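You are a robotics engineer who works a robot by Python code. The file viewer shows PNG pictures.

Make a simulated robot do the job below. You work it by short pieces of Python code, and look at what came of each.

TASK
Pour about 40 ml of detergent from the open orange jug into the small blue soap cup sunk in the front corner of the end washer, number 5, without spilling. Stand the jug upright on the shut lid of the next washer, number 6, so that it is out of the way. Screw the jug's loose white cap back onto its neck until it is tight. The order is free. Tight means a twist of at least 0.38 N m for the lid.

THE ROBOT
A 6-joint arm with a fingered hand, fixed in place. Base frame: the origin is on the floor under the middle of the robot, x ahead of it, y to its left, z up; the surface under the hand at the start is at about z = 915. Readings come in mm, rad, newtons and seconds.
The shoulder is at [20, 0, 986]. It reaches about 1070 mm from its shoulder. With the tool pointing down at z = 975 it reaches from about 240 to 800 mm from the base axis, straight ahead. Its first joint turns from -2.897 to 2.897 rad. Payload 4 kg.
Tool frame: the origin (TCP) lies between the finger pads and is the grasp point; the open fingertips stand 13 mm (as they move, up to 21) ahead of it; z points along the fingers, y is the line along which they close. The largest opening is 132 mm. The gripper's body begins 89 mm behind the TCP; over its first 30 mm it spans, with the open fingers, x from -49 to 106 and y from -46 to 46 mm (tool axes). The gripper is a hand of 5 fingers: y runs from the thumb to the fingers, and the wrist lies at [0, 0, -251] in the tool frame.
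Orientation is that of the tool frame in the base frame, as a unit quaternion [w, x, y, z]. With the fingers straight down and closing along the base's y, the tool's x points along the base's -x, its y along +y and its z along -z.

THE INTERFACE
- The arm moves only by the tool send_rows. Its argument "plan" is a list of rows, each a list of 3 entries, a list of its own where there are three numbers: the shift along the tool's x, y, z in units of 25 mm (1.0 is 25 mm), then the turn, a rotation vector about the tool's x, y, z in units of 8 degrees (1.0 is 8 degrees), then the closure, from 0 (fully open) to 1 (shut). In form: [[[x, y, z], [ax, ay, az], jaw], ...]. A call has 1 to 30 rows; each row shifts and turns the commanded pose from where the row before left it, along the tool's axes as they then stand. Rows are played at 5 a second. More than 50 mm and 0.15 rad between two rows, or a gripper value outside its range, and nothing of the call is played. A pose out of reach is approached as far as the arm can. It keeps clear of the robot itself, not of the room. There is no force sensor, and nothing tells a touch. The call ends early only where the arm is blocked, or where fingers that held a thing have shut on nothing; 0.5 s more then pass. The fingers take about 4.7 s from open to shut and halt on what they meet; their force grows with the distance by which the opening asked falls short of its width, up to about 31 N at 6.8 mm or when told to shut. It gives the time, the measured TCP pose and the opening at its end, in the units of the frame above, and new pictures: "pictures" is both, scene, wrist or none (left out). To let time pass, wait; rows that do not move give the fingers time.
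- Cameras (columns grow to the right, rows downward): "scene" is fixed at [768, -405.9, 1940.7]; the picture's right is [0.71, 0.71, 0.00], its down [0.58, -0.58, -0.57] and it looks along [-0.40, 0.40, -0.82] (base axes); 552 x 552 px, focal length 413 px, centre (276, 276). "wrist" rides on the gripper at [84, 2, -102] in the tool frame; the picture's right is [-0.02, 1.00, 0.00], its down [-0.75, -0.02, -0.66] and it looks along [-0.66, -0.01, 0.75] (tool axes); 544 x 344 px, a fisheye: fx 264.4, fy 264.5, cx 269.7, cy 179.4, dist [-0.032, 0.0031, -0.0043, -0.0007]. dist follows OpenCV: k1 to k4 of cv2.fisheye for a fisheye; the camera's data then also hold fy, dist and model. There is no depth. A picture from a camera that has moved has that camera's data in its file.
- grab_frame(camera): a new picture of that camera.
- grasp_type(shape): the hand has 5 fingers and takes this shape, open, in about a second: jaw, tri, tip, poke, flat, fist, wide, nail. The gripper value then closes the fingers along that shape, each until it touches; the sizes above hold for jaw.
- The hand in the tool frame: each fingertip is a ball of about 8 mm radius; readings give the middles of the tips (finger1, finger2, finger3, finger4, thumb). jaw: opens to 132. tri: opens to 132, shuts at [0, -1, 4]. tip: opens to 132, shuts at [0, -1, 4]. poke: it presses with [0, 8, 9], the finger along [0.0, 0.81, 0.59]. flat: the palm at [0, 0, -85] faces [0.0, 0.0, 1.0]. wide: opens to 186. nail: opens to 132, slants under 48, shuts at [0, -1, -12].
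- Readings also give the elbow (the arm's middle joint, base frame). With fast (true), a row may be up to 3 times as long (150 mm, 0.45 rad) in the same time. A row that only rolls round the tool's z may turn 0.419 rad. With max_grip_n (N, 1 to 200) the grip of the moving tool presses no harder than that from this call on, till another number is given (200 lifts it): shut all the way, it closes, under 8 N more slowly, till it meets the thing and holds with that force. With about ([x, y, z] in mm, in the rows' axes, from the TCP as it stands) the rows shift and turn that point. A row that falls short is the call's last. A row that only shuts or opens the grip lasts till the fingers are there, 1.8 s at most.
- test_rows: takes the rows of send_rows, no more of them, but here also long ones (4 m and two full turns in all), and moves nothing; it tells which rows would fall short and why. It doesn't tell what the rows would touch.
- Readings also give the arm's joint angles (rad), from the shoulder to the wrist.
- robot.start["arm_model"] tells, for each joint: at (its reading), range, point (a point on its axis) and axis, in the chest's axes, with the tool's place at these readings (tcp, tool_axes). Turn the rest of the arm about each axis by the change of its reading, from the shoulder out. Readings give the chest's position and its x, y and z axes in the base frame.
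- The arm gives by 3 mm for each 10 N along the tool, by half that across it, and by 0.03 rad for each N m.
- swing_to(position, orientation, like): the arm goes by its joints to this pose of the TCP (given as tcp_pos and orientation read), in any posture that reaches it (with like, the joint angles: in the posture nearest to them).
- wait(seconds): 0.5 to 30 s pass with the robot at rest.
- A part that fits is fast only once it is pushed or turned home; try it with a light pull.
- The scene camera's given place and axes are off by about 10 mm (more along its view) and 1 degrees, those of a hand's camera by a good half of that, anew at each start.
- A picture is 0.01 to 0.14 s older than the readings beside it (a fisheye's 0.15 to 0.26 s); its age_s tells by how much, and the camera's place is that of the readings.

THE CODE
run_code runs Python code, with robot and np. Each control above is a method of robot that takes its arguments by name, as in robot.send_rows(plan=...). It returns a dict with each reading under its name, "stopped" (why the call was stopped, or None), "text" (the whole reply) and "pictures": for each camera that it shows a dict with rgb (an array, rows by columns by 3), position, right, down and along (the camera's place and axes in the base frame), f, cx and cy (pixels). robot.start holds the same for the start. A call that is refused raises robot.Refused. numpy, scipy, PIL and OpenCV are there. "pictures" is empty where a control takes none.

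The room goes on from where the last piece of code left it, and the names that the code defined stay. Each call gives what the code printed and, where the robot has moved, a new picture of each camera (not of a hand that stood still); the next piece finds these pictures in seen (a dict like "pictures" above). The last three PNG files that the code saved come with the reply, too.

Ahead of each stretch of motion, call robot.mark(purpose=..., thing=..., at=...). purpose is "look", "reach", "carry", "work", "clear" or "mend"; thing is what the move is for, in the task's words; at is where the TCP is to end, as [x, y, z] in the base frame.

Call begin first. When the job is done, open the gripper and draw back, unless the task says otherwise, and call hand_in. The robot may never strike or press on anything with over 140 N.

Request:
begin()

```text
The code runs in /workdir/runs/start0.
clock: 0.0
tcp_pos: [378.0, -6.7, 1308.0]
orientation: [0.0, 0.0, 1.0, 0.001]
grip_width: 131.9
shape: jaw
fingertips: [[35.0, 74.1, 5.6], [12.4, 74.2, 5.3], [-11.6, 74.4, 4.3], [-35.4, 74.0, 5.5], [-0.2, -75.9, 2.8]]
joint angles: [0.016, -0.047, 0.0, 1.398, 0.0, 1.791, -1.585]
elbow: [37.9, 1.5, 1442.6]
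chest position: [0.4, -0.6, 985.7]
chest axes: [[1.0, 0.0, 0.0], [0.0, 1.0, 0.0], [0.0, 0.0, 1.0]]
at 0 s; pictures: scene, wrist
```

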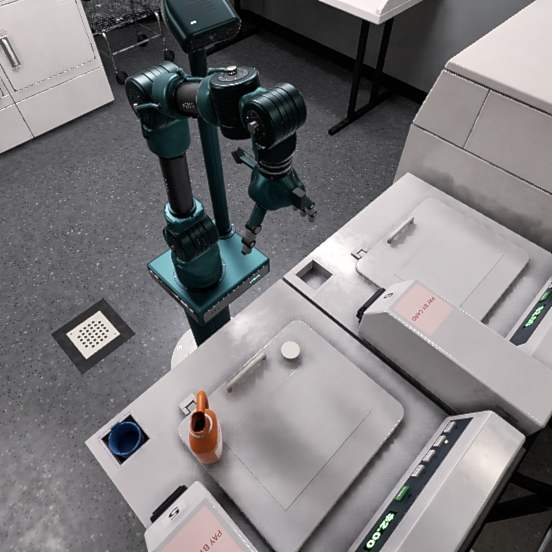

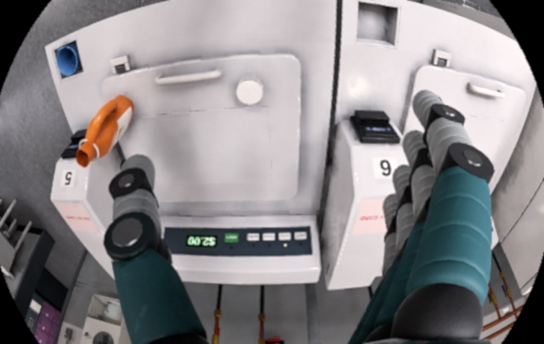

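```python
import numpy as np, cv2, json
from PIL import Image
print(robot.start.keys())
print(robot.start['arm_model'])
for k,p in robot.start['pictures'].items():
    print(k,{a:b for a,b in p.items() if a!='rgb'})
S0=robot.start['pictures']['scene'];W0=robot.start['pictures']['wrist']
def up(p,box,s,name):
    im=Image.fromarray(p['rgb'] if isinstance(p,dict) else p).crop(box)
    im=im.resize((int(im.width*s),int(im.height*s)),Image.BICUBIC); im.save(name)
up(S0,(70,330,320,520),5,'a.png')
up(W0,(30,20,290,200),5,'b.png')
up(S0,(0,0,552,552),2,'c.png')
```

```text
dict_keys(['stopped', 'text', 'clock', 'tcp_pos', 'orientation', 'grip_width', 'shape', 'fingertips', 'joint angles', 'elbow', 'chest position', 'chest axes', 'pictures', 'arm_model'])
{'at': [0.01536, -0.04782, 0.0, 1.39766, -0.00087, 1.79123, -1.58528], 'range': [[-2.86234, 2.86234], [-1.46608, 2.05949], [0.0, 0.0], [0.03491, 2.56563], [-1.46608, 1.46608], [-2.00713, 2.00713], [-3.00197, 3.00197]], 'point': [[20.0, 0.0, -176.1], [20.0, 0.0, 0.0], [13.5, 0.1, 136.3], [38.6, -0.3, 456.1], [296.3, -4.2, 555.4], [378.3, -5.4, 573.8], [378.3, -5.4, 503.8]], 'axis': [[0.0, 0.0, -1.0], [0.0154, 0.9999, 0.0], [0.0, 0.0, 0.0], [0.0154, 0.9999, 0.0], [0.2191, -0.0034, -0.9757], [0.0145, 0.9999, -0.0002], [0.0004, -0.0002, -1.0]], 'slides': [False, False, False, False, False, False, False], 'tcp': [378.4, -5.5, 322.4], 'tool_axes': [[-1.0, -0.0001, -0.0004], [-0.0001, 1.0, -0.0002], [0.0004, -0.0002, -1.0]]}
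scene {'position': array([ 768. , -405.9, 1940.7]), 'right': array([0.7087, 0.7055, 0.    ]), 'down': array([ 0.5816, -0.5841, -0.5662]), 'along': array([-0.3995,  0.4012, -0.8243]), 'f': 412.9, 'cx': 276.0, 'cy': 276.0, 'age_s': 0.077}
wrist {'position': array([ 294.4,   -4. , 1410.2]), 'right': array([2.040e-02, 9.998e-01, 6.000e-04]), 'down': array([ 0.7515, -0.0159,  0.6595]), 'along': array([ 0.6593, -0.013 , -0.7517]), 'f': 264.4, 'cx': 269.7, 'cy': 179.4, 'fy': 264.5, 'dist': array([-0.032 ,  0.0031, -0.0043, -0.0007]), 'model': 'fisheye', 'age_s': 0.256}
at 0 s; pictures: a.png, b.png, c.png
```

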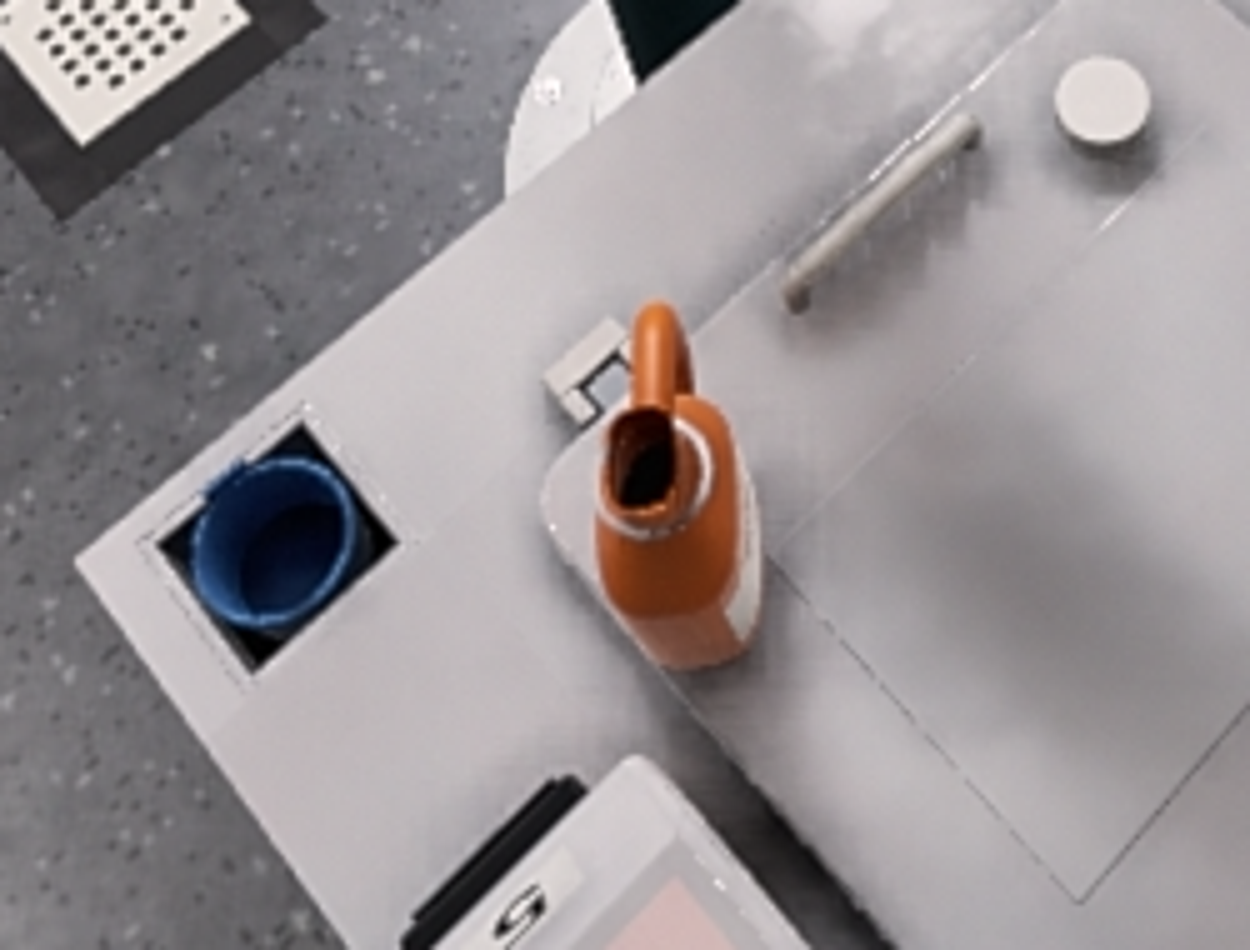

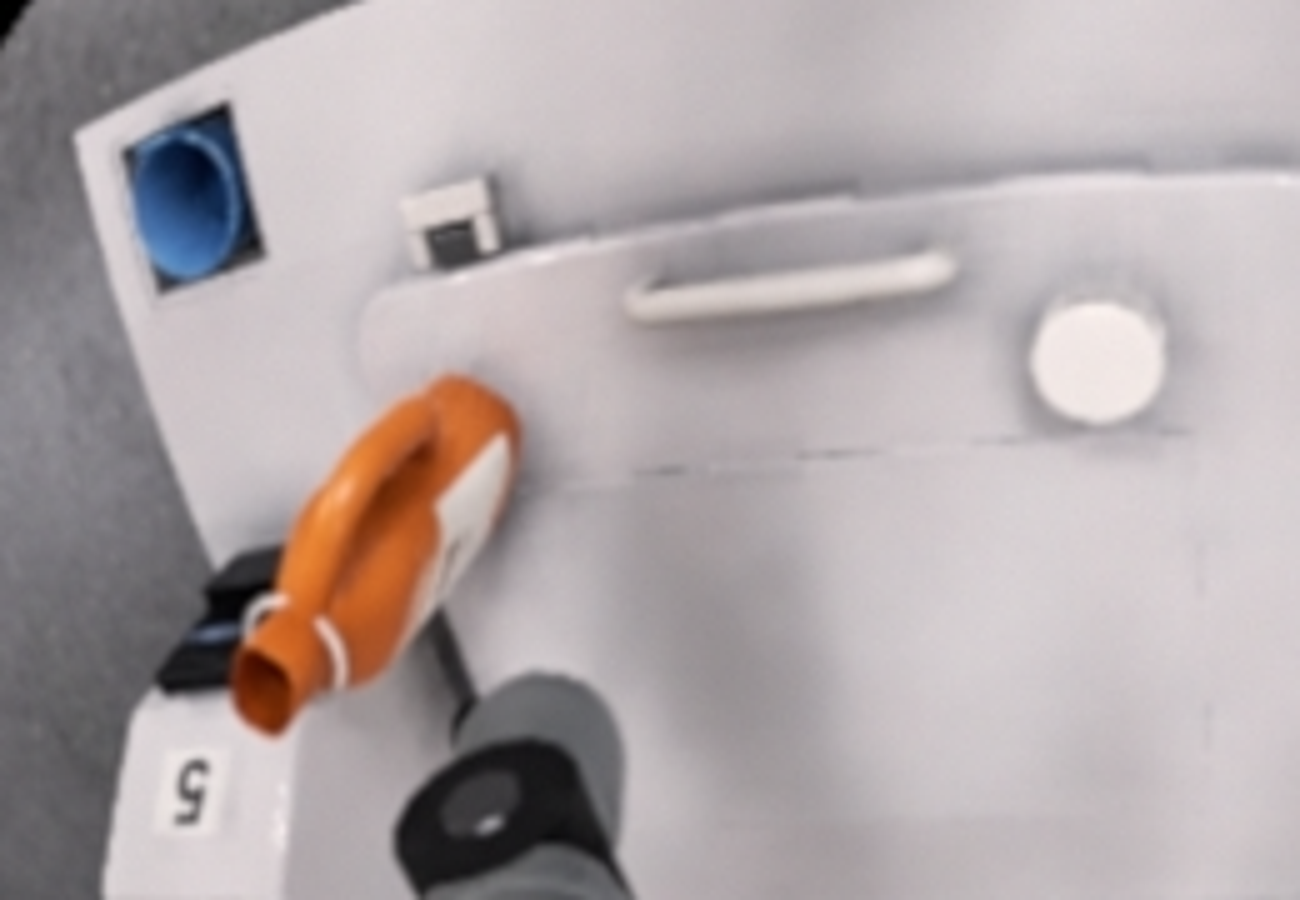

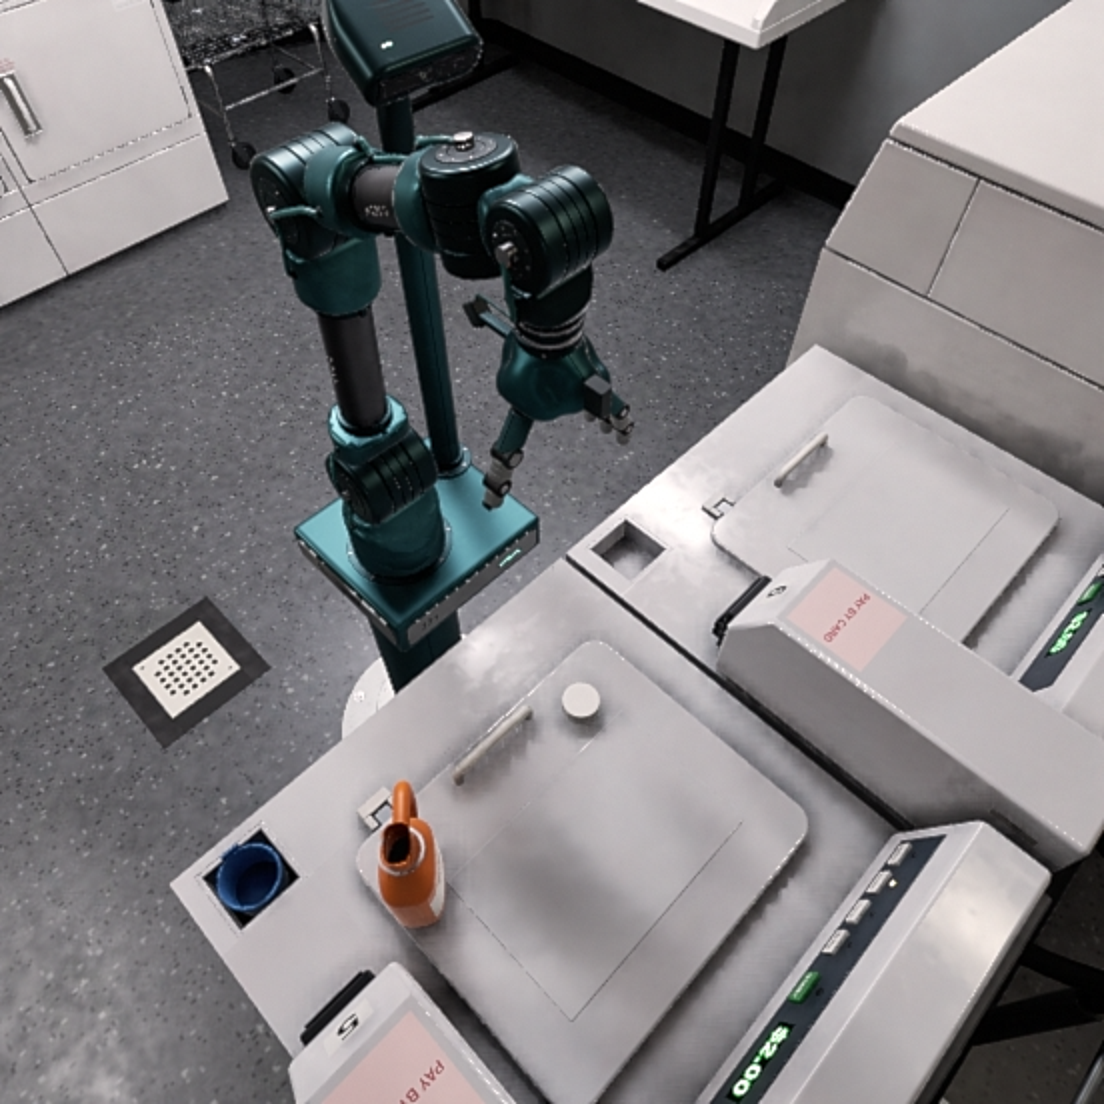

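```python
from scipy.spatial.transform import Rotation as Rot
from scipy.optimize import least_squares
np.set_printoptions(precision=3,suppress=True,linewidth=150)
def camR(p): return np.stack([p['right'],p['down'],p['along']],1)
def ray(p,u,v):
    if p.get('model')=='fisheye':
        K=np.array([[p['f'],0,p['cx']],[0,p['fy'],p['cy']],[0,0,1]])
        xd=(u-p['cx'])/p['f'];yd=(v-p['cy'])/p['fy'];td=np.hypot(xd,yd);t=td;k=p['dist']
        for i in range(30): t=td/(1+k[0]*t**2+k[1]*t**4+k[2]*t**6+k[3]*t**8)
        d=np.array([np.sin(t)*xd/max(td,1e-9),np.sin(t)*yd/max(td,1e-9),np.cos(t)])
    else:
        d=np.array([(u-p['cx'])/p['f'],(v-p['cy'])/p['f'],1.])
    d=camR(p)@d
    return np.array(p['position'],float),d/np.linalg.norm(d)
def proj(p,X):
    X=np.atleast_2d(X).astype(float);c=(X-p['position'])@camR(p)
    if p.get('model')=='fisheye':
        r=np.hypot(c[:,0],c[:,1]);t=np.arctan2(r,c[:,2]);k=p['dist']
        td=t*(1+k[0]*t**2+k[1]*t**4+k[2]*t**6+k[3]*t**8);r=np.maximum(r,1e-9)
        return np.stack([p['cx']+p['f']*td*c[:,0]/r,p['cy']+p['fy']*td*c[:,1]/r],1)
    return np.stack([p['cx']+p['f']*c[:,0]/c[:,2],p['cy']+p['f']*c[:,1]/c[:,2]],1)
def onz(p,u,v,z):
    o,d=ray(p,u,v);return o+d*(z-o[2])/d[2]
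def tri(obs):
    A=np.zeros((3,3));b=np.zeros(3);rs=[ray(*o) for o in obs]
    for o,d in rs:
        M=np.eye(3)-np.outer(d,d);A+=M;b+=M@o
    X=np.linalg.solve(A,b)
    return X,[round(float(np.linalg.norm(np.cross(X-o,d))),1) for o,d in rs]
sa=lambda x,y:(S0,70+x/5-.5,330+y/5-.5)
wb=lambda x,y:(W0,30+x/5-.5,20+y/5-.5)
pts={'corner':((76,561),(76,135)),'h1':((156,544),(122,152)),'h2':((302,421),(229,101)),'h3':((398,541),(266,257)),'h4':((256,672),(160,295)),
'cap':((1102,100),(1098,362)),'latchA':((543,379),(402,201)),'latchB':((612,318),(486,177)),'mouth':((642,458),(263,690)),'five':((520,912),(192,792)),'handleL':((793,280),(637,305)),'handleR':((968,125),(945,266)),'cup':((274,543),(185,202))}
for k,(a,b) in pts.items(): print(k,*tri([sa(*a),wb(*b)]))
up(S0,(175,380,240,475),12,'a.png')
up(W0,(65,85,145,175),12,'b.png')
up(W0,(300,0,544,200),5,'c.png')
```

```text
corner [ 288.611 -559.984  904.746] [7.7, 7.7]
h1 [ 308.745 -528.609  903.577] [8.3, 8.3]
h2 [ 307.421 -446.68   902.722] [7.2, 7.2]
h3 [ 389.154 -445.452  904.364] [7.9, 7.9]
h4 [ 390.738 -526.13   904.478] [7.8, 7.8]
cap [478.891 -52.994 944.412] [8.1, 8.1]
latchA [ 379.576 -349.495  914.946] [7.2, 7.2]
latchB [ 378.614 -305.635  912.508] [7.4, 7.4]
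mouth [ 503.535 -349.585 1099.233] [7.8, 7.8]
five [ 587.522 -482.907 1053.659] [9.4, 9.4]
handleL [ 438.423 -232.238  943.133] [7.7, 7.7]
handleR [ 438.154 -109.48   936.024] [9.2, 9.2]
cup [ 348.14  -488.472  905.724] [7.3, 7.3]
at 0 s; pictures: a.png, b.png, c.png
```

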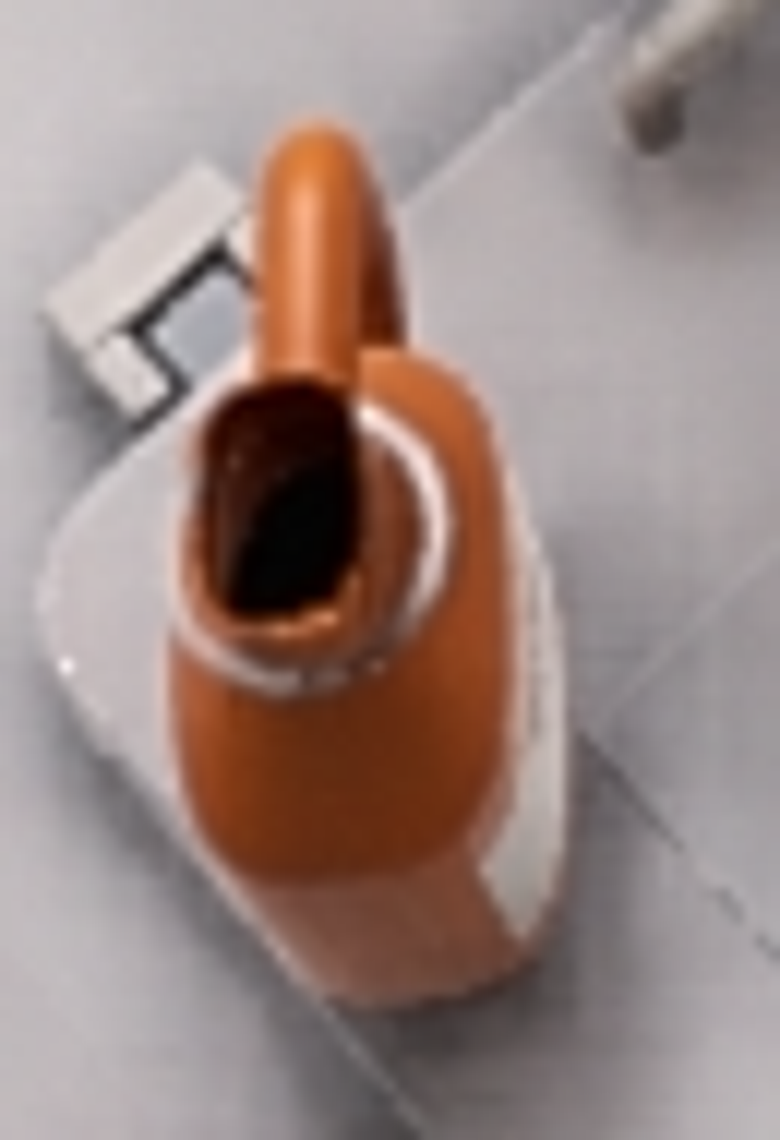

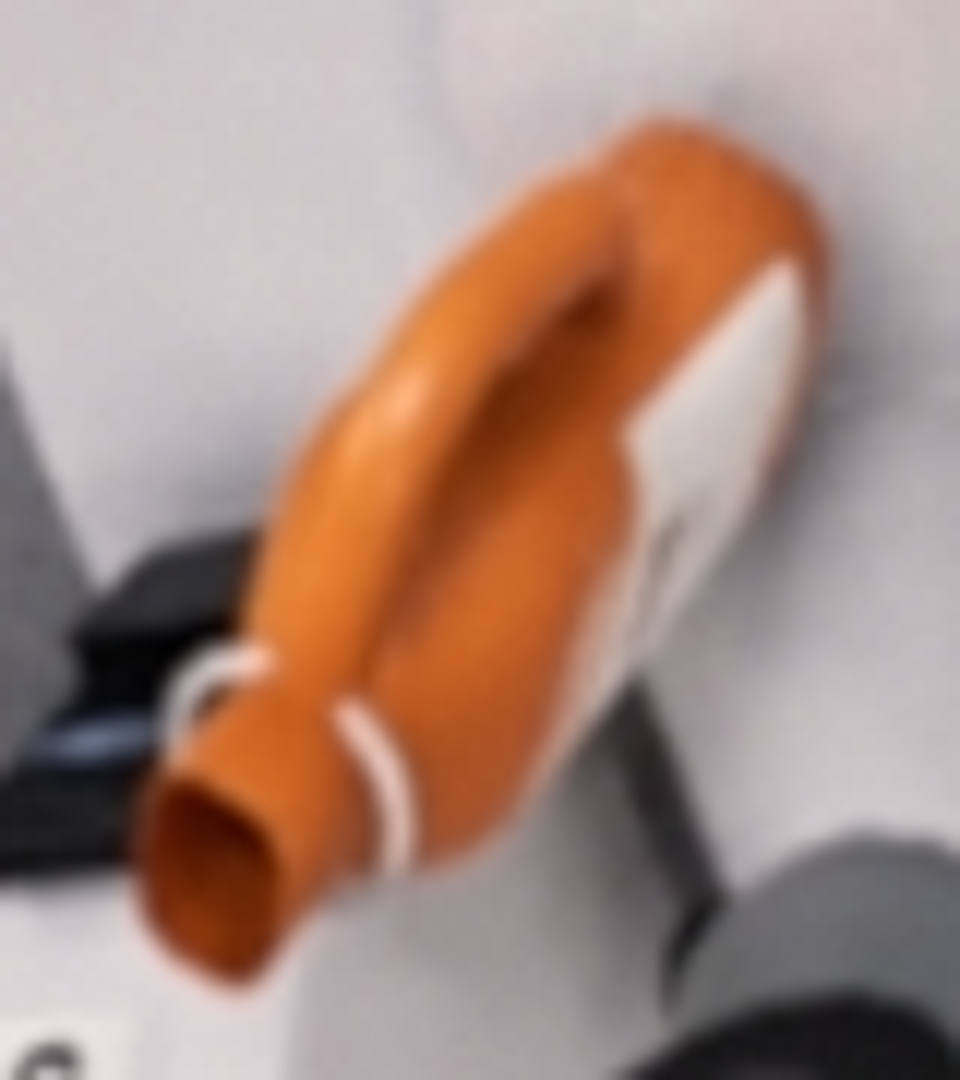

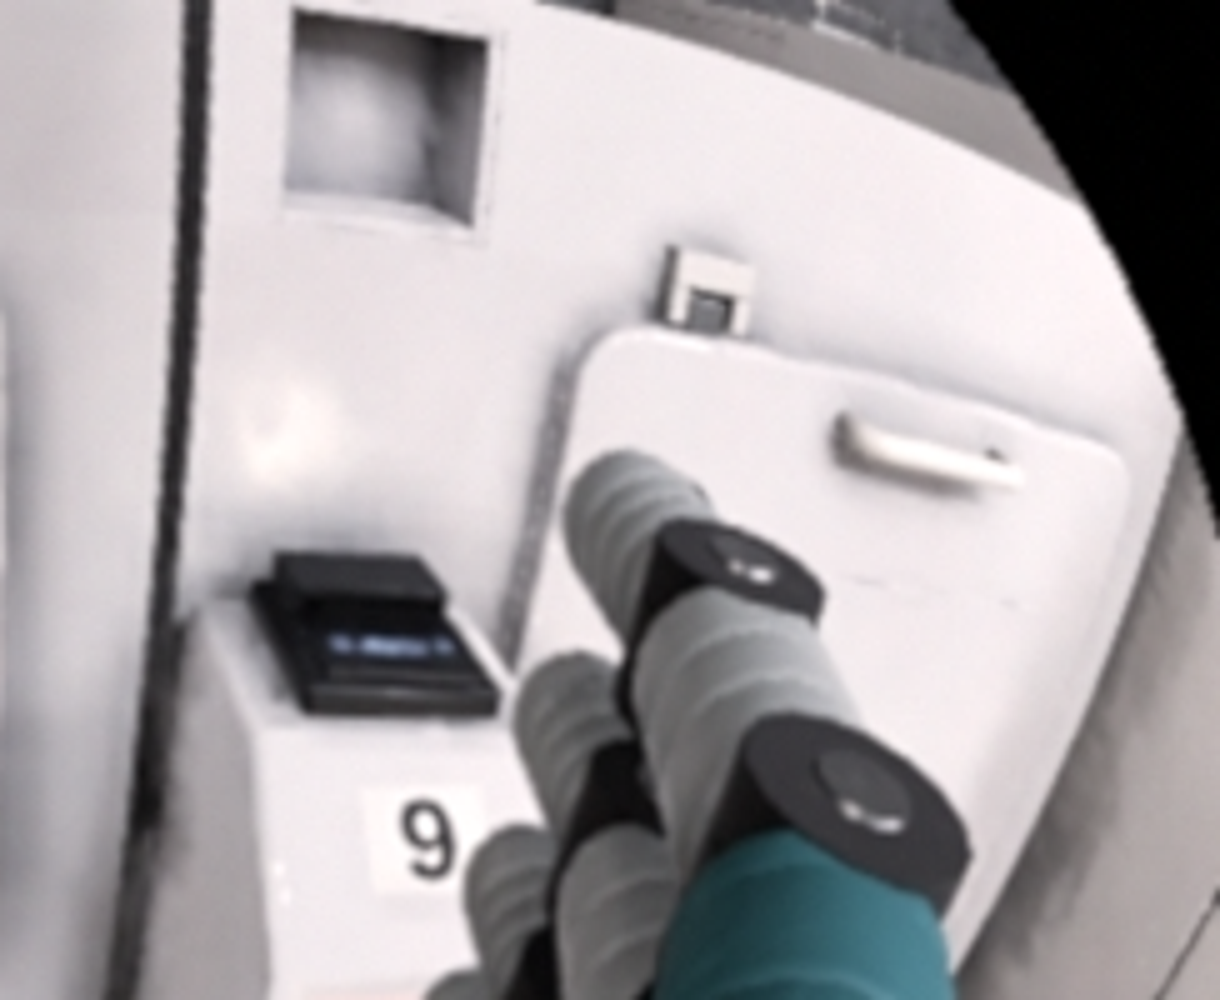

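```python
def q2R(q): return Rot.from_quat([q[1],q[2],q[3],q[0]]).as_matrix()
def R2q(R):
    q=Rot.from_matrix(R).as_quat();return [float(q[3]),float(q[0]),float(q[1]),float(q[2])]
def show(p,box,s,name,pts=None,lines=None,gamma=1.0,grid=0):
    rgb=p['rgb']
    if gamma!=1: rgb=(255*(rgb/255.)**gamma).astype(np.uint8)
    im=Image.fromarray(rgb).crop(box); im=np.array(im.resize((int(im.width*s),int(im.height*s)),Image.BICUBIC))
    f=lambda uv:(((uv+.5-np.array(box[:2]))*s-.5)*16).round().astype(np.int32)
    if pts is not None:
        for u in f(proj(p,pts)): cv2.circle(im,(int(u[0]),int(u[1])),3*16,(255,0,0),-1,cv2.LINE_AA,4)
    if lines is not None:
        for L in lines: cv2.polylines(im,[f(proj(p,L))],False,(0,255,0),1,cv2.LINE_AA,4)
    Image.fromarray(im).save(name)
st=robot.start
R0=q2R(st['orientation']);P0=np.array(st['tcp_pos'])
tips=P0+np.array(st['fingertips'])@R0.T
show(S0,(220,130,340,300),7,'a.png',tips)
show(S0,(270,160,552,400),4,'b.png')
show(W0,(0,0,544,344),2.5,'c.png',tips)
```

```text
at 0 s; pictures: a.png, b.png, c.png
```

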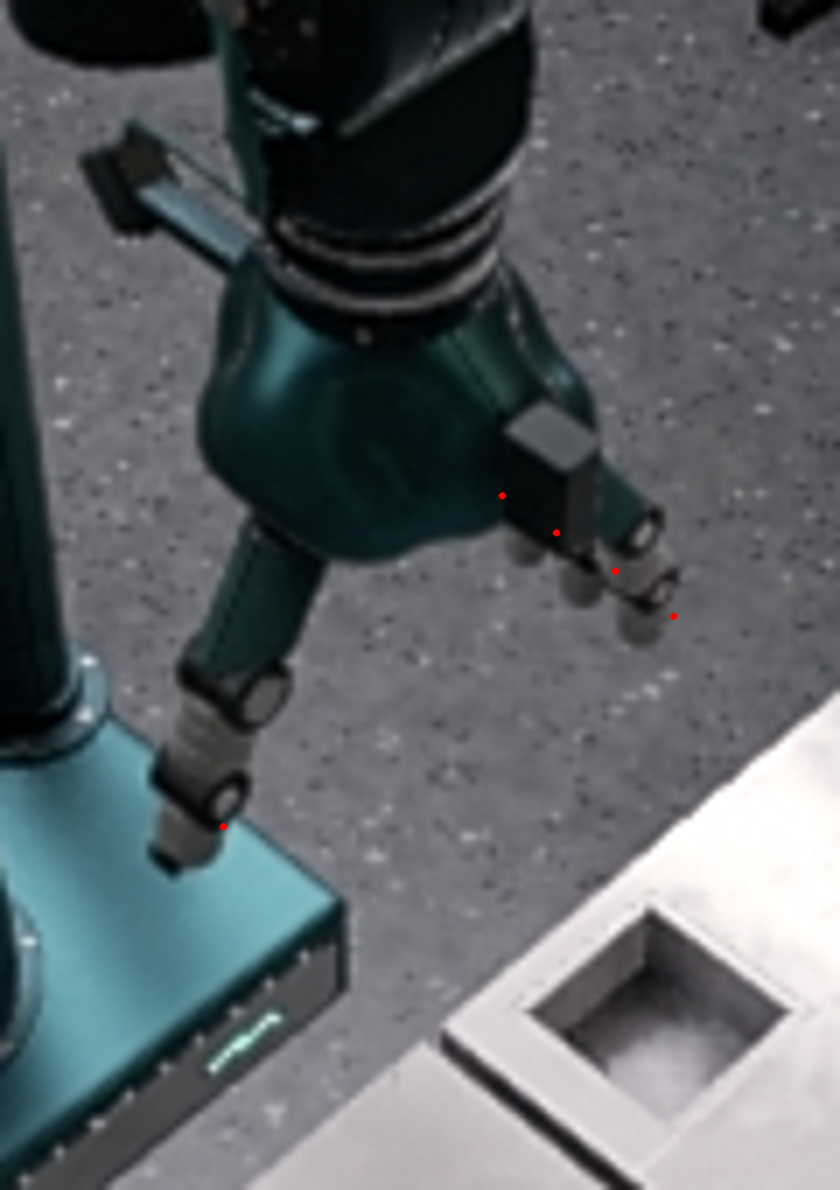

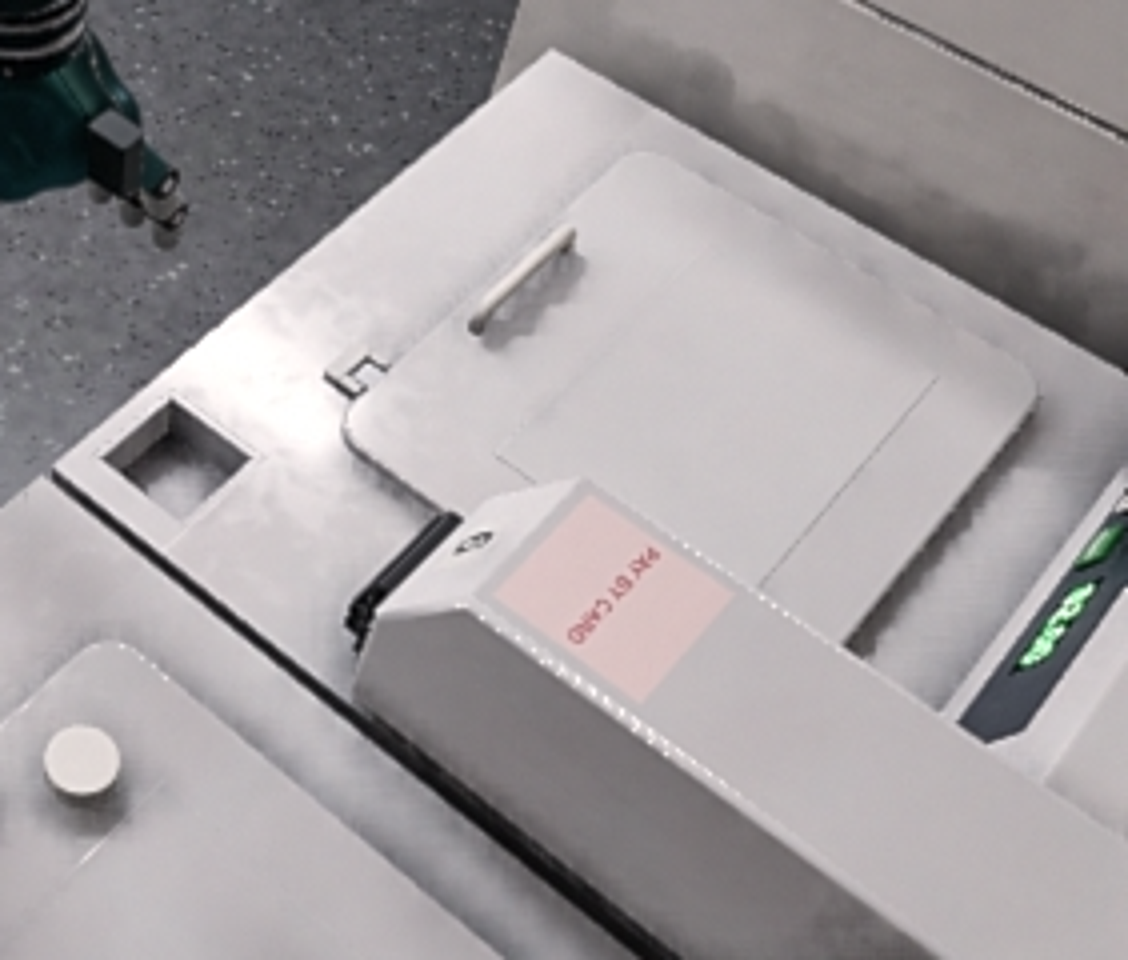

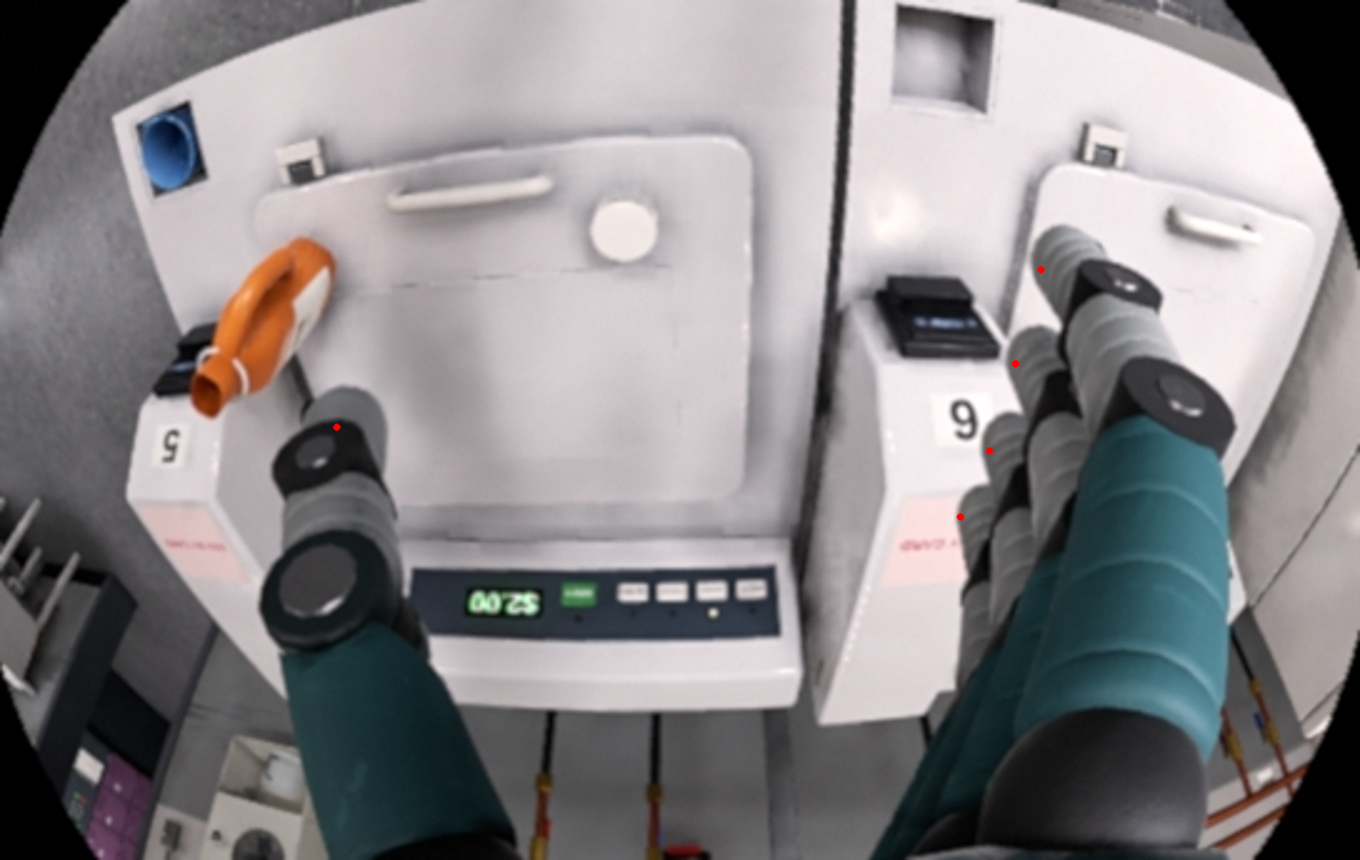

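```python
def px(p,box,s): return lambda x,y:(p,box[0]+(x+.5)/s-.5,box[1]+(y+.5)/s-.5)
sA=px(S0,(220,130),7);sB=px(S0,(270,160),4);wC=px(W0,(300,0),5);wF=px(W0,(0,0),2.5);sF=px(S0,(0,0),2)
OBS={k:[sa(*a),wb(*b)] for k,(a,b) in pts.items()}
OBS.update({'g1':[sA(528,1012),wC(293,7)],'g2':[sA(650,908),wC(490,40)],'g3':[sA(791,1011),wC(474,228)],'g4':[sA(668,1122),wC(284,190)],
'six':[sB(474,542),wC(427,838)],'latchA6':[sB(326,373),wC(679,247)],
'start':[sF(804,986),wF(579,594)],'b1':[sF(834,941),wF(633,592)],'b4':[sF(900,853),wF(751,589)],'led':[sF(893,883),wF(713,613)],
'pan1':[sF(946,834),wF(780,635)],'hL6':[sB(476,322),wC(862,440)]})
KNOWN=[(sA(188,845),tips[4],.7),(sA(640,625),tips[3],.7),(sA(581,585),tips[2],.7),(sA(524,545),tips[1],.7),
(wF(1062,256),tips[0],3),(wF(1035,352),tips[1],3),(wF(1007,437),tips[2],3),(wF(981,508),tips[3],3),(wF(347,425),tips[4],4)]
FLAT=['corner','h1','h2','h3','h4','g1','g2','g3','g4']
CAL=np.zeros(12)
def cor(p,c=None):
    c=CAL if c is None else c
    if p.get('cor'): return p
    c=c[6:] if p.get('model')=='fisheye' else c[:6]
    R=camR(p);u,_,vt=np.linalg.svd(R);R=u@vt;q=dict(p);q['position']=p['position']+R@c[:3];R=R@Rot.from_rotvec(np.radians(c[3:6])).as_matrix()
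    q['right'],q['down'],q['along']=R.T;q['cor']=True;return q
def bundle(verbose=True):
    global CAL,PT
    names=list(OBS);X0=[tri([(cor(o[0]),o[1],o[2]) for o in OBS[n]])[0] for n in names]
    def res(x,v=False):
        c=x[:12];X=dict(zip(names,x[12:].reshape(-1,3)));r=[c/np.array([7,7,12,.7,.7,.7,3.5,3.5,5,.4,.4,.4])];cache={}
        def C(p):
            if id(p) not in cache: cache[id(p)]=cor(p,c)
            return cache[id(p)]
        for n in names:
            e=[proj(C(p),X[n])[0]-[u,v_] for p,u,v_ in OBS[n]]
            r+=[a/.5 for a in e]
            if v: print(n,X[n].round(1),np.round(np.ravel(e),1))
        for (p,u,v_),Y,s in KNOWN:
            e=proj(C(p),Y)[0]-[u,v_];r.append(e/s)
            if v: print('known',e.round(1),end=';')
        z=np.array([X[n][2] for n in FLAT]);r.append((z-z.mean())/.5)
        return np.concatenate(r)
    s=least_squares(res,np.r_[CAL,np.ravel(X0)],loss='soft_l1',f_scale=2)
    CAL=s.x[:12];PT=dict(zip(names,s.x[12:].reshape(-1,3)))
    if verbose: res(s.x,True)
    print('\nCAL',CAL,'\nsd',np.sqrt(np.diag(np.linalg.inv(s.jac.T@s.jac)))[:15])
bundle()
AM=st['arm_model'];CH=np.array([0,0,986.])
def fk(q,frames=False):
    T=np.eye(4);out=[]
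    for i in range(7):
        a=np.array(AM['axis'][i]);p=np.array(AM['point'][i])
        out.append(T[:3,:3]@p+T[:3,3]+CH)
        if np.linalg.norm(a)<.5: continue
        R=Rot.from_rotvec(a/np.linalg.norm(a)*(q[i]-AM['at'][i])).as_matrix();M=np.eye(4);M[:3,:3]=R;M[:3,3]=p-R@p;T=T@M
    P=T[:3,:3]@np.array(AM['tcp'])+T[:3,3]+CH;R=T[:3,:3]@np.array(AM['tool_axes']).T
    return (P,R,np.array(out)) if frames else (P,R)
RG=np.array(AM['range']);IDX=[0,1,3,4,5,6]
def ik(P,R,q0):
    def f(x):
        q=np.zeros(7);q[IDX]=x;p,r=fk(q);return np.r_[p-P,300*Rot.from_matrix(r@R.T).as_rotvec()]
    s=least_squares(f,np.clip(np.array(q0)[IDX],RG[IDX,0]+1e-3,RG[IDX,1]-1e-3),bounds=(RG[IDX,0],RG[IDX,1]))
    q=np.zeros(7);q[IDX]=s.x;return q,np.linalg.norm(s.fun)
print(fk(st['joint angles']))
```

```text
corner [ 292.7 -544.9  915.6] [ 0.1  0.  -0.1 -0.1]
h1 [ 312.6 -514.1  915.6] [ 0.2  0.  -0.4 -0.1]
h2 [ 312.  -433.5  915.6] [ 0.1  0.  -0.1 -0. ]
h3 [ 391.9 -433.5  915.7] [ 0.   0.2  0.1 -0.2]
h4 [ 393.1 -512.4  915.7] [-0.1 -0.   0.2  0. ]
cap [482.1 -50.5 959. ] [-0.  0.  0.  0.]
latchA [ 383.1 -338.9  928.6] [-0. -0.  0.  0.]
latchB [ 382.5 -296.   926.9] [ 0.1  0.  -0.  -0. ]
mouth [ 504.  -341.7 1106. ] [-0.1 -0.   0.1  0.1]
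five [ 586.3 -473.3 1061.1] [ 0.  0. -0. -0.]
handleL [ 441.3 -225.   956.8] [ 0.  0. -0. -0.]
handleR [ 442.2 -104.8  951.1] [ 0.8 -0.1 -0.4 -0.3]
cup [ 351.6 -474.9  917.7] [-0.1 -0.   0.1  0.1]
g1 [308.6 153.3 915.7] [-0.3  0.3  0.2  0. ]
g2 [308.4 234.4 915.7] [ 0.2  0.  -0.  -0.1]
g3 [389.  235.7 915.7] [ 0.2  0.1  0.  -0.1]
g4 [385.  153.9 915.5] [-1.4 -0.5  0.1  0.8]
six [ 583.5  194.1 1060.2] [-0.2  0.2  0.2  0.1]
latchA6 [379.3 333.5 922.6] [-0.1  0.2  0.2  0. ]
start [ 872.8 -129.7  992. ] [-0.1  0.   0.1  0. ]
b1 [870.9 -71.3 990.5] [ 0.1 -0.1 -0.2 -0.1]
b4 [871.7  56.4 990.2] [-0.2  0.2  0.3  0.1]
led [ 880.9   13.6 1012.9] [ 0.1 -0.1 -0.2 -0.1]
pan1 [ 890.9   85.1 1038.7] [-0.2  0.2  0.3  0.2]
hL6 [440.8 435.2 956.3] [ 0.3 -0.9 -0.8 -0.1]
known [-0.2 -1.1];known [0.2 0.7];known [ 0.4 -0.1];known [0.1 0.1];known [-1.3  0. ];known [-0.6 -0.3];known [0.2 1.1];known [-1.3 -0.3];known [-0.6 -1.6];
CAL [ 5.852  4.368  5.38   0.582  0.308 -0.303 -2.132  0.991  2.293 -0.341 -0.571  0.474] 
sd [4.537 3.932 7.209 0.262 0.3   0.332 1.396 1.07  1.371 0.323 0.324 0.273 4.352 5.503 4.692]
(array([ 378.672,   -5.759, 1307.99 ]), array([[-1.   ,  0.002, -0.001],
       [ 0.002,  1.   ,  0.   ],
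       [ 0.001,  0.   , -1.   ]]))
at 0 s; pictures: none, as the robot has not moved
```

```python
def T(*obs): return tri([(cor(o[0]),o[1],o[2]) for o in obs])
def Z(o,z): return onz(cor(o[0]),o[1],o[2],z)
sJ=px(S0,(175,380),12);wJ=px(W0,(65,85),12)
print('ring',T(sJ(310,540),wJ(285,790)))
print('label TL',T(sJ(505,460),wJ(625,435)))
print('label TR',T(sJ(480,865),wJ(530,790)))
for n,p,z in [('rimL',(195,500),1106),('rimR',(362,500),1106),('rimB',(295,372),1106),('rimF',(275,632),1106),('ringL',(172,560),1080),('ringR',(450,540),1080),('ringF',(300,692),1080),('hend',(318,120),1055),('hL',(257,250),1075),('hR',(362,250),1075),('shL',(170,700),1035),('shR',(515,640),1035),('shF',(320,885),1035),('botF',(410,1005),927)]:
    print(n,Z(sJ(*p),z))
print('botB',Z(wJ(670,118),927),Z(wJ(830,250),927))
def se(c,a,b,z,az,n=2.5):
    t=np.linspace(0,2*np.pi,73);x=a*np.sign(np.cos(t))*abs(np.cos(t))**(2/n);y=b*np.sign(np.sin(t))*abs(np.sin(t))**(2/n)
    ca,sn=np.cos(np.radians(az)),np.sin(np.radians(az))
    return np.stack([c[0]+ca*x-sn*y,c[1]+sn*x+ca*y,np.full_like(t,z)],1)
c=(504,-341.7);az=-48
L=[se(c,21,15,1106,az,2),se(c,25,25,1082,az,2),se(c,46,32,1030,az),se(c,46,32,929,az)]
show(cor(S0),(175,380,240,475),12,'a.png',lines=L)
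show(cor(W0),(65,85,145,175),12,'b.png',lines=L)
```

```text
ring (array([ 505.286, -341.061, 1083.561]), [0.6, 0.6])
label TL (array([ 493.474, -303.915, 1010.445]), [4.4, 4.4])
label TR (array([ 550.317, -349.326, 1019.993]), [1.1, 1.1])
rimL [ 494.552 -351.569 1106.   ]
rimR [ 513.809 -332.267 1106.   ]
rimB [ 489.812 -326.859 1106.   ]
rimF [ 520.1   -355.459 1106.   ]
ringL [ 490.883 -358.845 1080.   ]
ringR [ 521.215 -323.82  1080.   ]
ringF [ 522.572 -357.103 1080.   ]
hend [ 439.798 -290.538 1055.   ]
hL [ 457.99  -315.344 1075.   ]
hR [ 470.914 -302.38  1075.   ]
shL [ 494.52  -371.517 1035.   ]
shR [ 529.101 -322.652 1035.   ]
shF [ 536.4   -372.236 1035.   ]
botF [ 536.5   -370.116  927.   ]
botB [ 467.53  -336.741  927.   ] [ 499.245 -310.303  927.   ]
at 0 s; pictures: a.png, b.png
```

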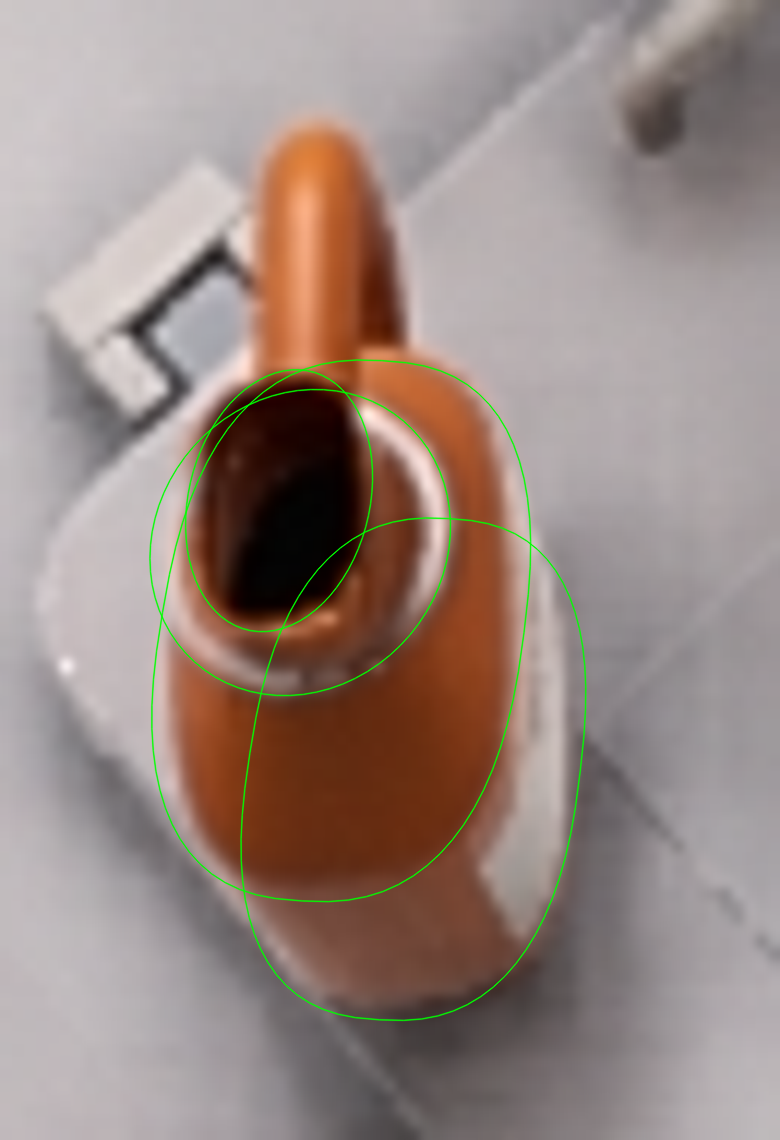

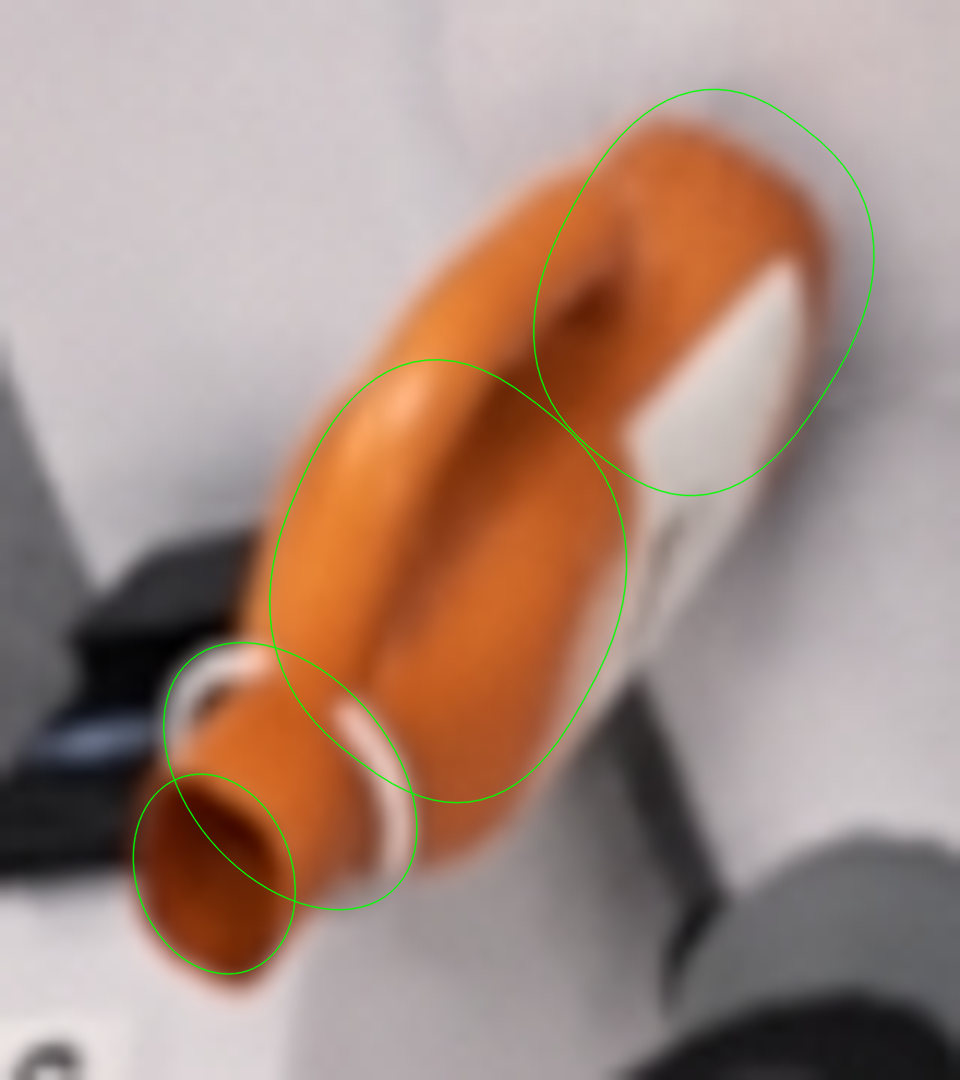

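```python
def orth(R):
    u,_,vt=np.linalg.svd(R);return u@vt
Pc=np.array([378.3,-6.0,1308.2]);Rc=np.diag([-1.,1,-1]);last=st
def Rz(a): return Rot.from_euler('z',a,degrees=True).as_matrix()
def Rtool(az,pitch,roll=0):
    a,p=np.radians([az,pitch]);z=np.array([np.cos(a)*np.cos(p),np.sin(a)*np.cos(p),-np.sin(p)]);x=np.array([np.cos(a)*np.sin(p),np.sin(a)*np.sin(p),np.cos(p)])
    return np.stack([x,np.cross(z,x),z],1)@Rz(roll)
def rows_of(poses,jaw):
    P,R=Pc,Rc;rows=[];J=np.broadcast_to(jaw,(len(poses),))
    for (p,r),j in zip(poses,J):
        r=orth(r);rows.append([(R.T@(p-P)/25).tolist(),(np.degrees(Rot.from_matrix(R.T@r).as_rotvec())/8).tolist(),float(j)]);P,R=p,r
    return rows
def stepmax(rows): return max(np.linalg.norm(r[0])*25 for r in rows),max(np.radians(np.linalg.norm(r[1])*8) for r in rows)
def report(r):
    P=np.array(r['tcp_pos']);R=q2R(r['orientation'])
    print('t',r['clock'],'stop',r['stopped'],'P',P,'dP',(P-Pc).round(1),'dR(base)',Rot.from_matrix(R@Rc.T).as_rotvec().round(4),'w',r['grip_width'],'q',r['joint angles'])
def go(poses,jaw,**kw):
    global Pc,Rc,last
    rows=rows_of(poses,jaw)
    r=robot.send_rows(plan=rows,**kw);Pc,Rc=np.array(poses[-1][0],float),orth(poses[-1][1]);last=r;report(r)
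    if r['stopped']: print(r['text'])
    return r
def ease(n,a=.25):
    t=(np.arange(n)+.5)/n;v=np.minimum(1,np.minimum(t,1-t)/a);return np.cumsum(v)/v.sum()
def lin(P1,R1,n,P0=None,R0=None):
    P0=Pc if P0 is None else P0;R0=Rc if R0 is None else R0;w=Rot.from_matrix(R0.T@R1).as_rotvec()
    return [(P0+(np.array(P1)-P0)*s,R0@Rot.from_rotvec(w*s).as_matrix()) for s in ease(n)]
def jpath(q0,q1,n): return [fk(q0+(q1-q0)*s) for s in ease(n)]
JC=np.array([505,-341.]);JAZ=-39;AL=15
Rg=Rtool(JAZ,AL);Pg=np.r_[JC,992]-13*Rg[:,2]
qg,e=ik(Pg,Rg,[.5,.5,0,2.3,0,-1,1.5]);print(qg,e)
Ppre=Pg-60*Rtool(JAZ,0)[:,2]+[0,0,70];Rpre=Rtool(JAZ,25)
qp,e=ik(Ppre,Rpre,qg);print(Ppre,qp,e)
q0,e=ik(Pc,Rc,st['joint angles']);print(q0,e)
for s in np.linspace(0,1,11):
    P,R,F=fk(q0+(qp-q0)*s,True);print(round(s,1),P.round(),R[:,2],R[:,0],F[5].round())
```

```text
[ 0.463  0.394  0.     2.5    0.408 -1.018  1.981] 3.0824994443380235e-13
[ 448.613 -295.338 1065.365] [ 0.487  0.034  0.     2.494  0.201 -0.505  1.752] 3.246012299078699e-12
[ 0.017 -0.048  0.     1.398  0.     1.791 -1.587] 2.3775642516090303e-13
0.0 [ 378.   -6. 1308.] [-0. -0. -1.] [-1.  0. -0.] [ 378.   -6. 1560.]
0.1 [ 421.  -27. 1269.] [ 0.111 -0.007 -0.994] [-0.915  0.39  -0.105] [ 393.  -25. 1519.]
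0.2 [ 456.  -54. 1232.] [ 0.219 -0.034 -0.975] [-0.676  0.716 -0.177] [ 401.  -46. 1477.]
0.3 [ 484.  -86. 1197.] [ 0.32  -0.078 -0.944] [-0.33   0.925 -0.189] [ 403.  -66. 1434.]
0.4 [ 503. -120. 1165.] [ 0.411 -0.138 -0.901] [ 0.054  0.99  -0.127] [ 400.  -86. 1392.]
0.5 [ 514. -156. 1137.] [ 0.49  -0.209 -0.846] [0.403 0.915 0.008] [ 390. -104. 1350.]
0.6 [ 515. -192. 1114.] [ 0.556 -0.287 -0.78 ] [0.656 0.728 0.201] [ 375. -120. 1310.]
0.7 [ 509. -225. 1094.] [ 0.609 -0.366 -0.703] [0.773 0.473 0.423] [ 356. -133. 1271.]
0.8 [ 495. -255. 1080.] [ 0.651 -0.443 -0.617] [0.742 0.199 0.64 ] [ 331. -143. 1235.]
0.9 [ 474. -278. 1070.] [ 0.682 -0.512 -0.523] [ 0.582 -0.055  0.812] [ 303. -150. 1202.]
1.0 [ 449. -295. 1065.] [ 0.704 -0.57  -0.423] [ 0.328 -0.266  0.906] [ 272. -152. 1172.]
at 0 s; pictures: none, as the robot has not moved
```

```python
Ppre=Pg-70*Rtool(JAZ,0)[:,2]+[0,0,85];Rpre=Rtool(JAZ,25)
qp,e=ik(Ppre,Rpre,qg);print(Ppre,qp,e)
qm=q0+(qp-q0)*np.array([.6,.5,0,.5,.5,.52,.6]);qm[1]=-.07
print(fk(qm))
def handpts(P,R,w=74):
    a=[[x,y,z] for x in(-40,0,40) for y,z in((w+4,5),(w,-30),(50,-85))]+[[0,-w-4,5],[0,-w,-30],[0,-45,-85],[0,0,-85],[45,0,-85],[-45,0,-85],[100,0,-95]]
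    return P+np.array(a)@R.T
f=Rtool(JAZ,0)[:,2]
jugp=np.array([np.r_[JC,z]-r*f for r,z in[(0,1106),(20,1106),(40,1080),(60,1072),(74,1050),(74,1020),(60,980)]])
for s in np.linspace(0,1,6):
    P,R=fk(qm+(qp-qm)*s);h=handpts(P,R);print(P.round(),np.linalg.norm(h[:,None]-jugp[None],axis=2).min().round())
path=jpath(q0,qm,20);rows=rows_of(path,0);print(stepmax(rows))
print(robot.test_rows(plan=rows)['text'])
```

```text
[ 440.841 -289.045 1080.365] [ 0.479 -0.018  0.     2.494  0.203 -0.453  1.747] 3.5364613720800757e-13
(array([ 499.839, -175.847, 1172.382]), array([[ 0.649,  0.531,  0.545],
       [ 0.731, -0.635, -0.251],
       [ 0.212,  0.561, -0.8  ]]))
[ 500. -176. 1172.] 125.0
[ 501. -206. 1146.] 75.0
[ 495. -233. 1124.] 41.0
[ 482. -257. 1105.] 36.0
[ 464. -276. 1091.] 54.0
[ 441. -289. 1080.] 80.0
(np.float64(18.74774638196788), np.float64(0.16416929376731831))
every row is in reach
fingertips at the last pose, as now bent (base frame): [[565.0, -198.0, 1217.0], [550.0, -215.0, 1212.0], [534.0, -232.0, 1207.0], [519.0, -249.0, 1202.0], [461.0, -128.0, 1127.0]]
at 0 s; pictures: scene, wrist
```

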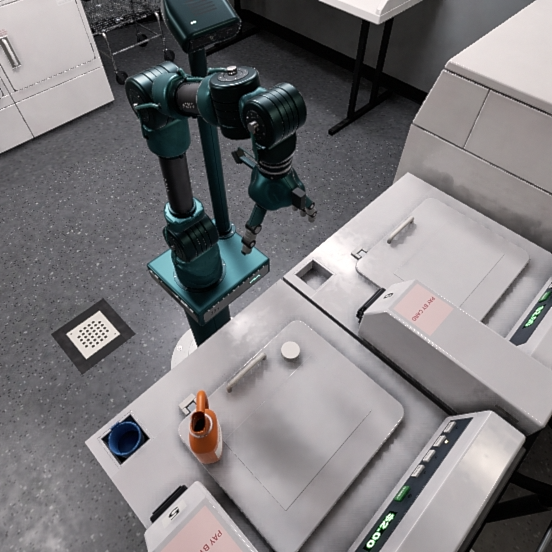

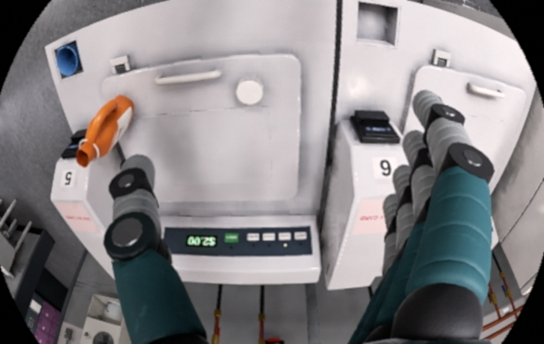

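```python
qm[1]=-.10
path=jpath(q0,qm,23);print(stepmax(rows_of(path,0)))
robot.mark(purpose='reach',thing='orange jug',at=Pg.round().tolist())
r=go(path,0)
```

```text
(np.float64(15.498388373739669), np.float64(0.14310117658728164))
t 5.0 stop None P [ 494.5 -173.6 1187.2] dP [ 0.2  0.6 -0.4] dR(base) [-0.001  0.002  0.002] w 131.9 q [0.291, -0.099, 0.0, 1.944, 0.103, 0.627, 0.412]
at 5 s; pictures: scene, wrist
```

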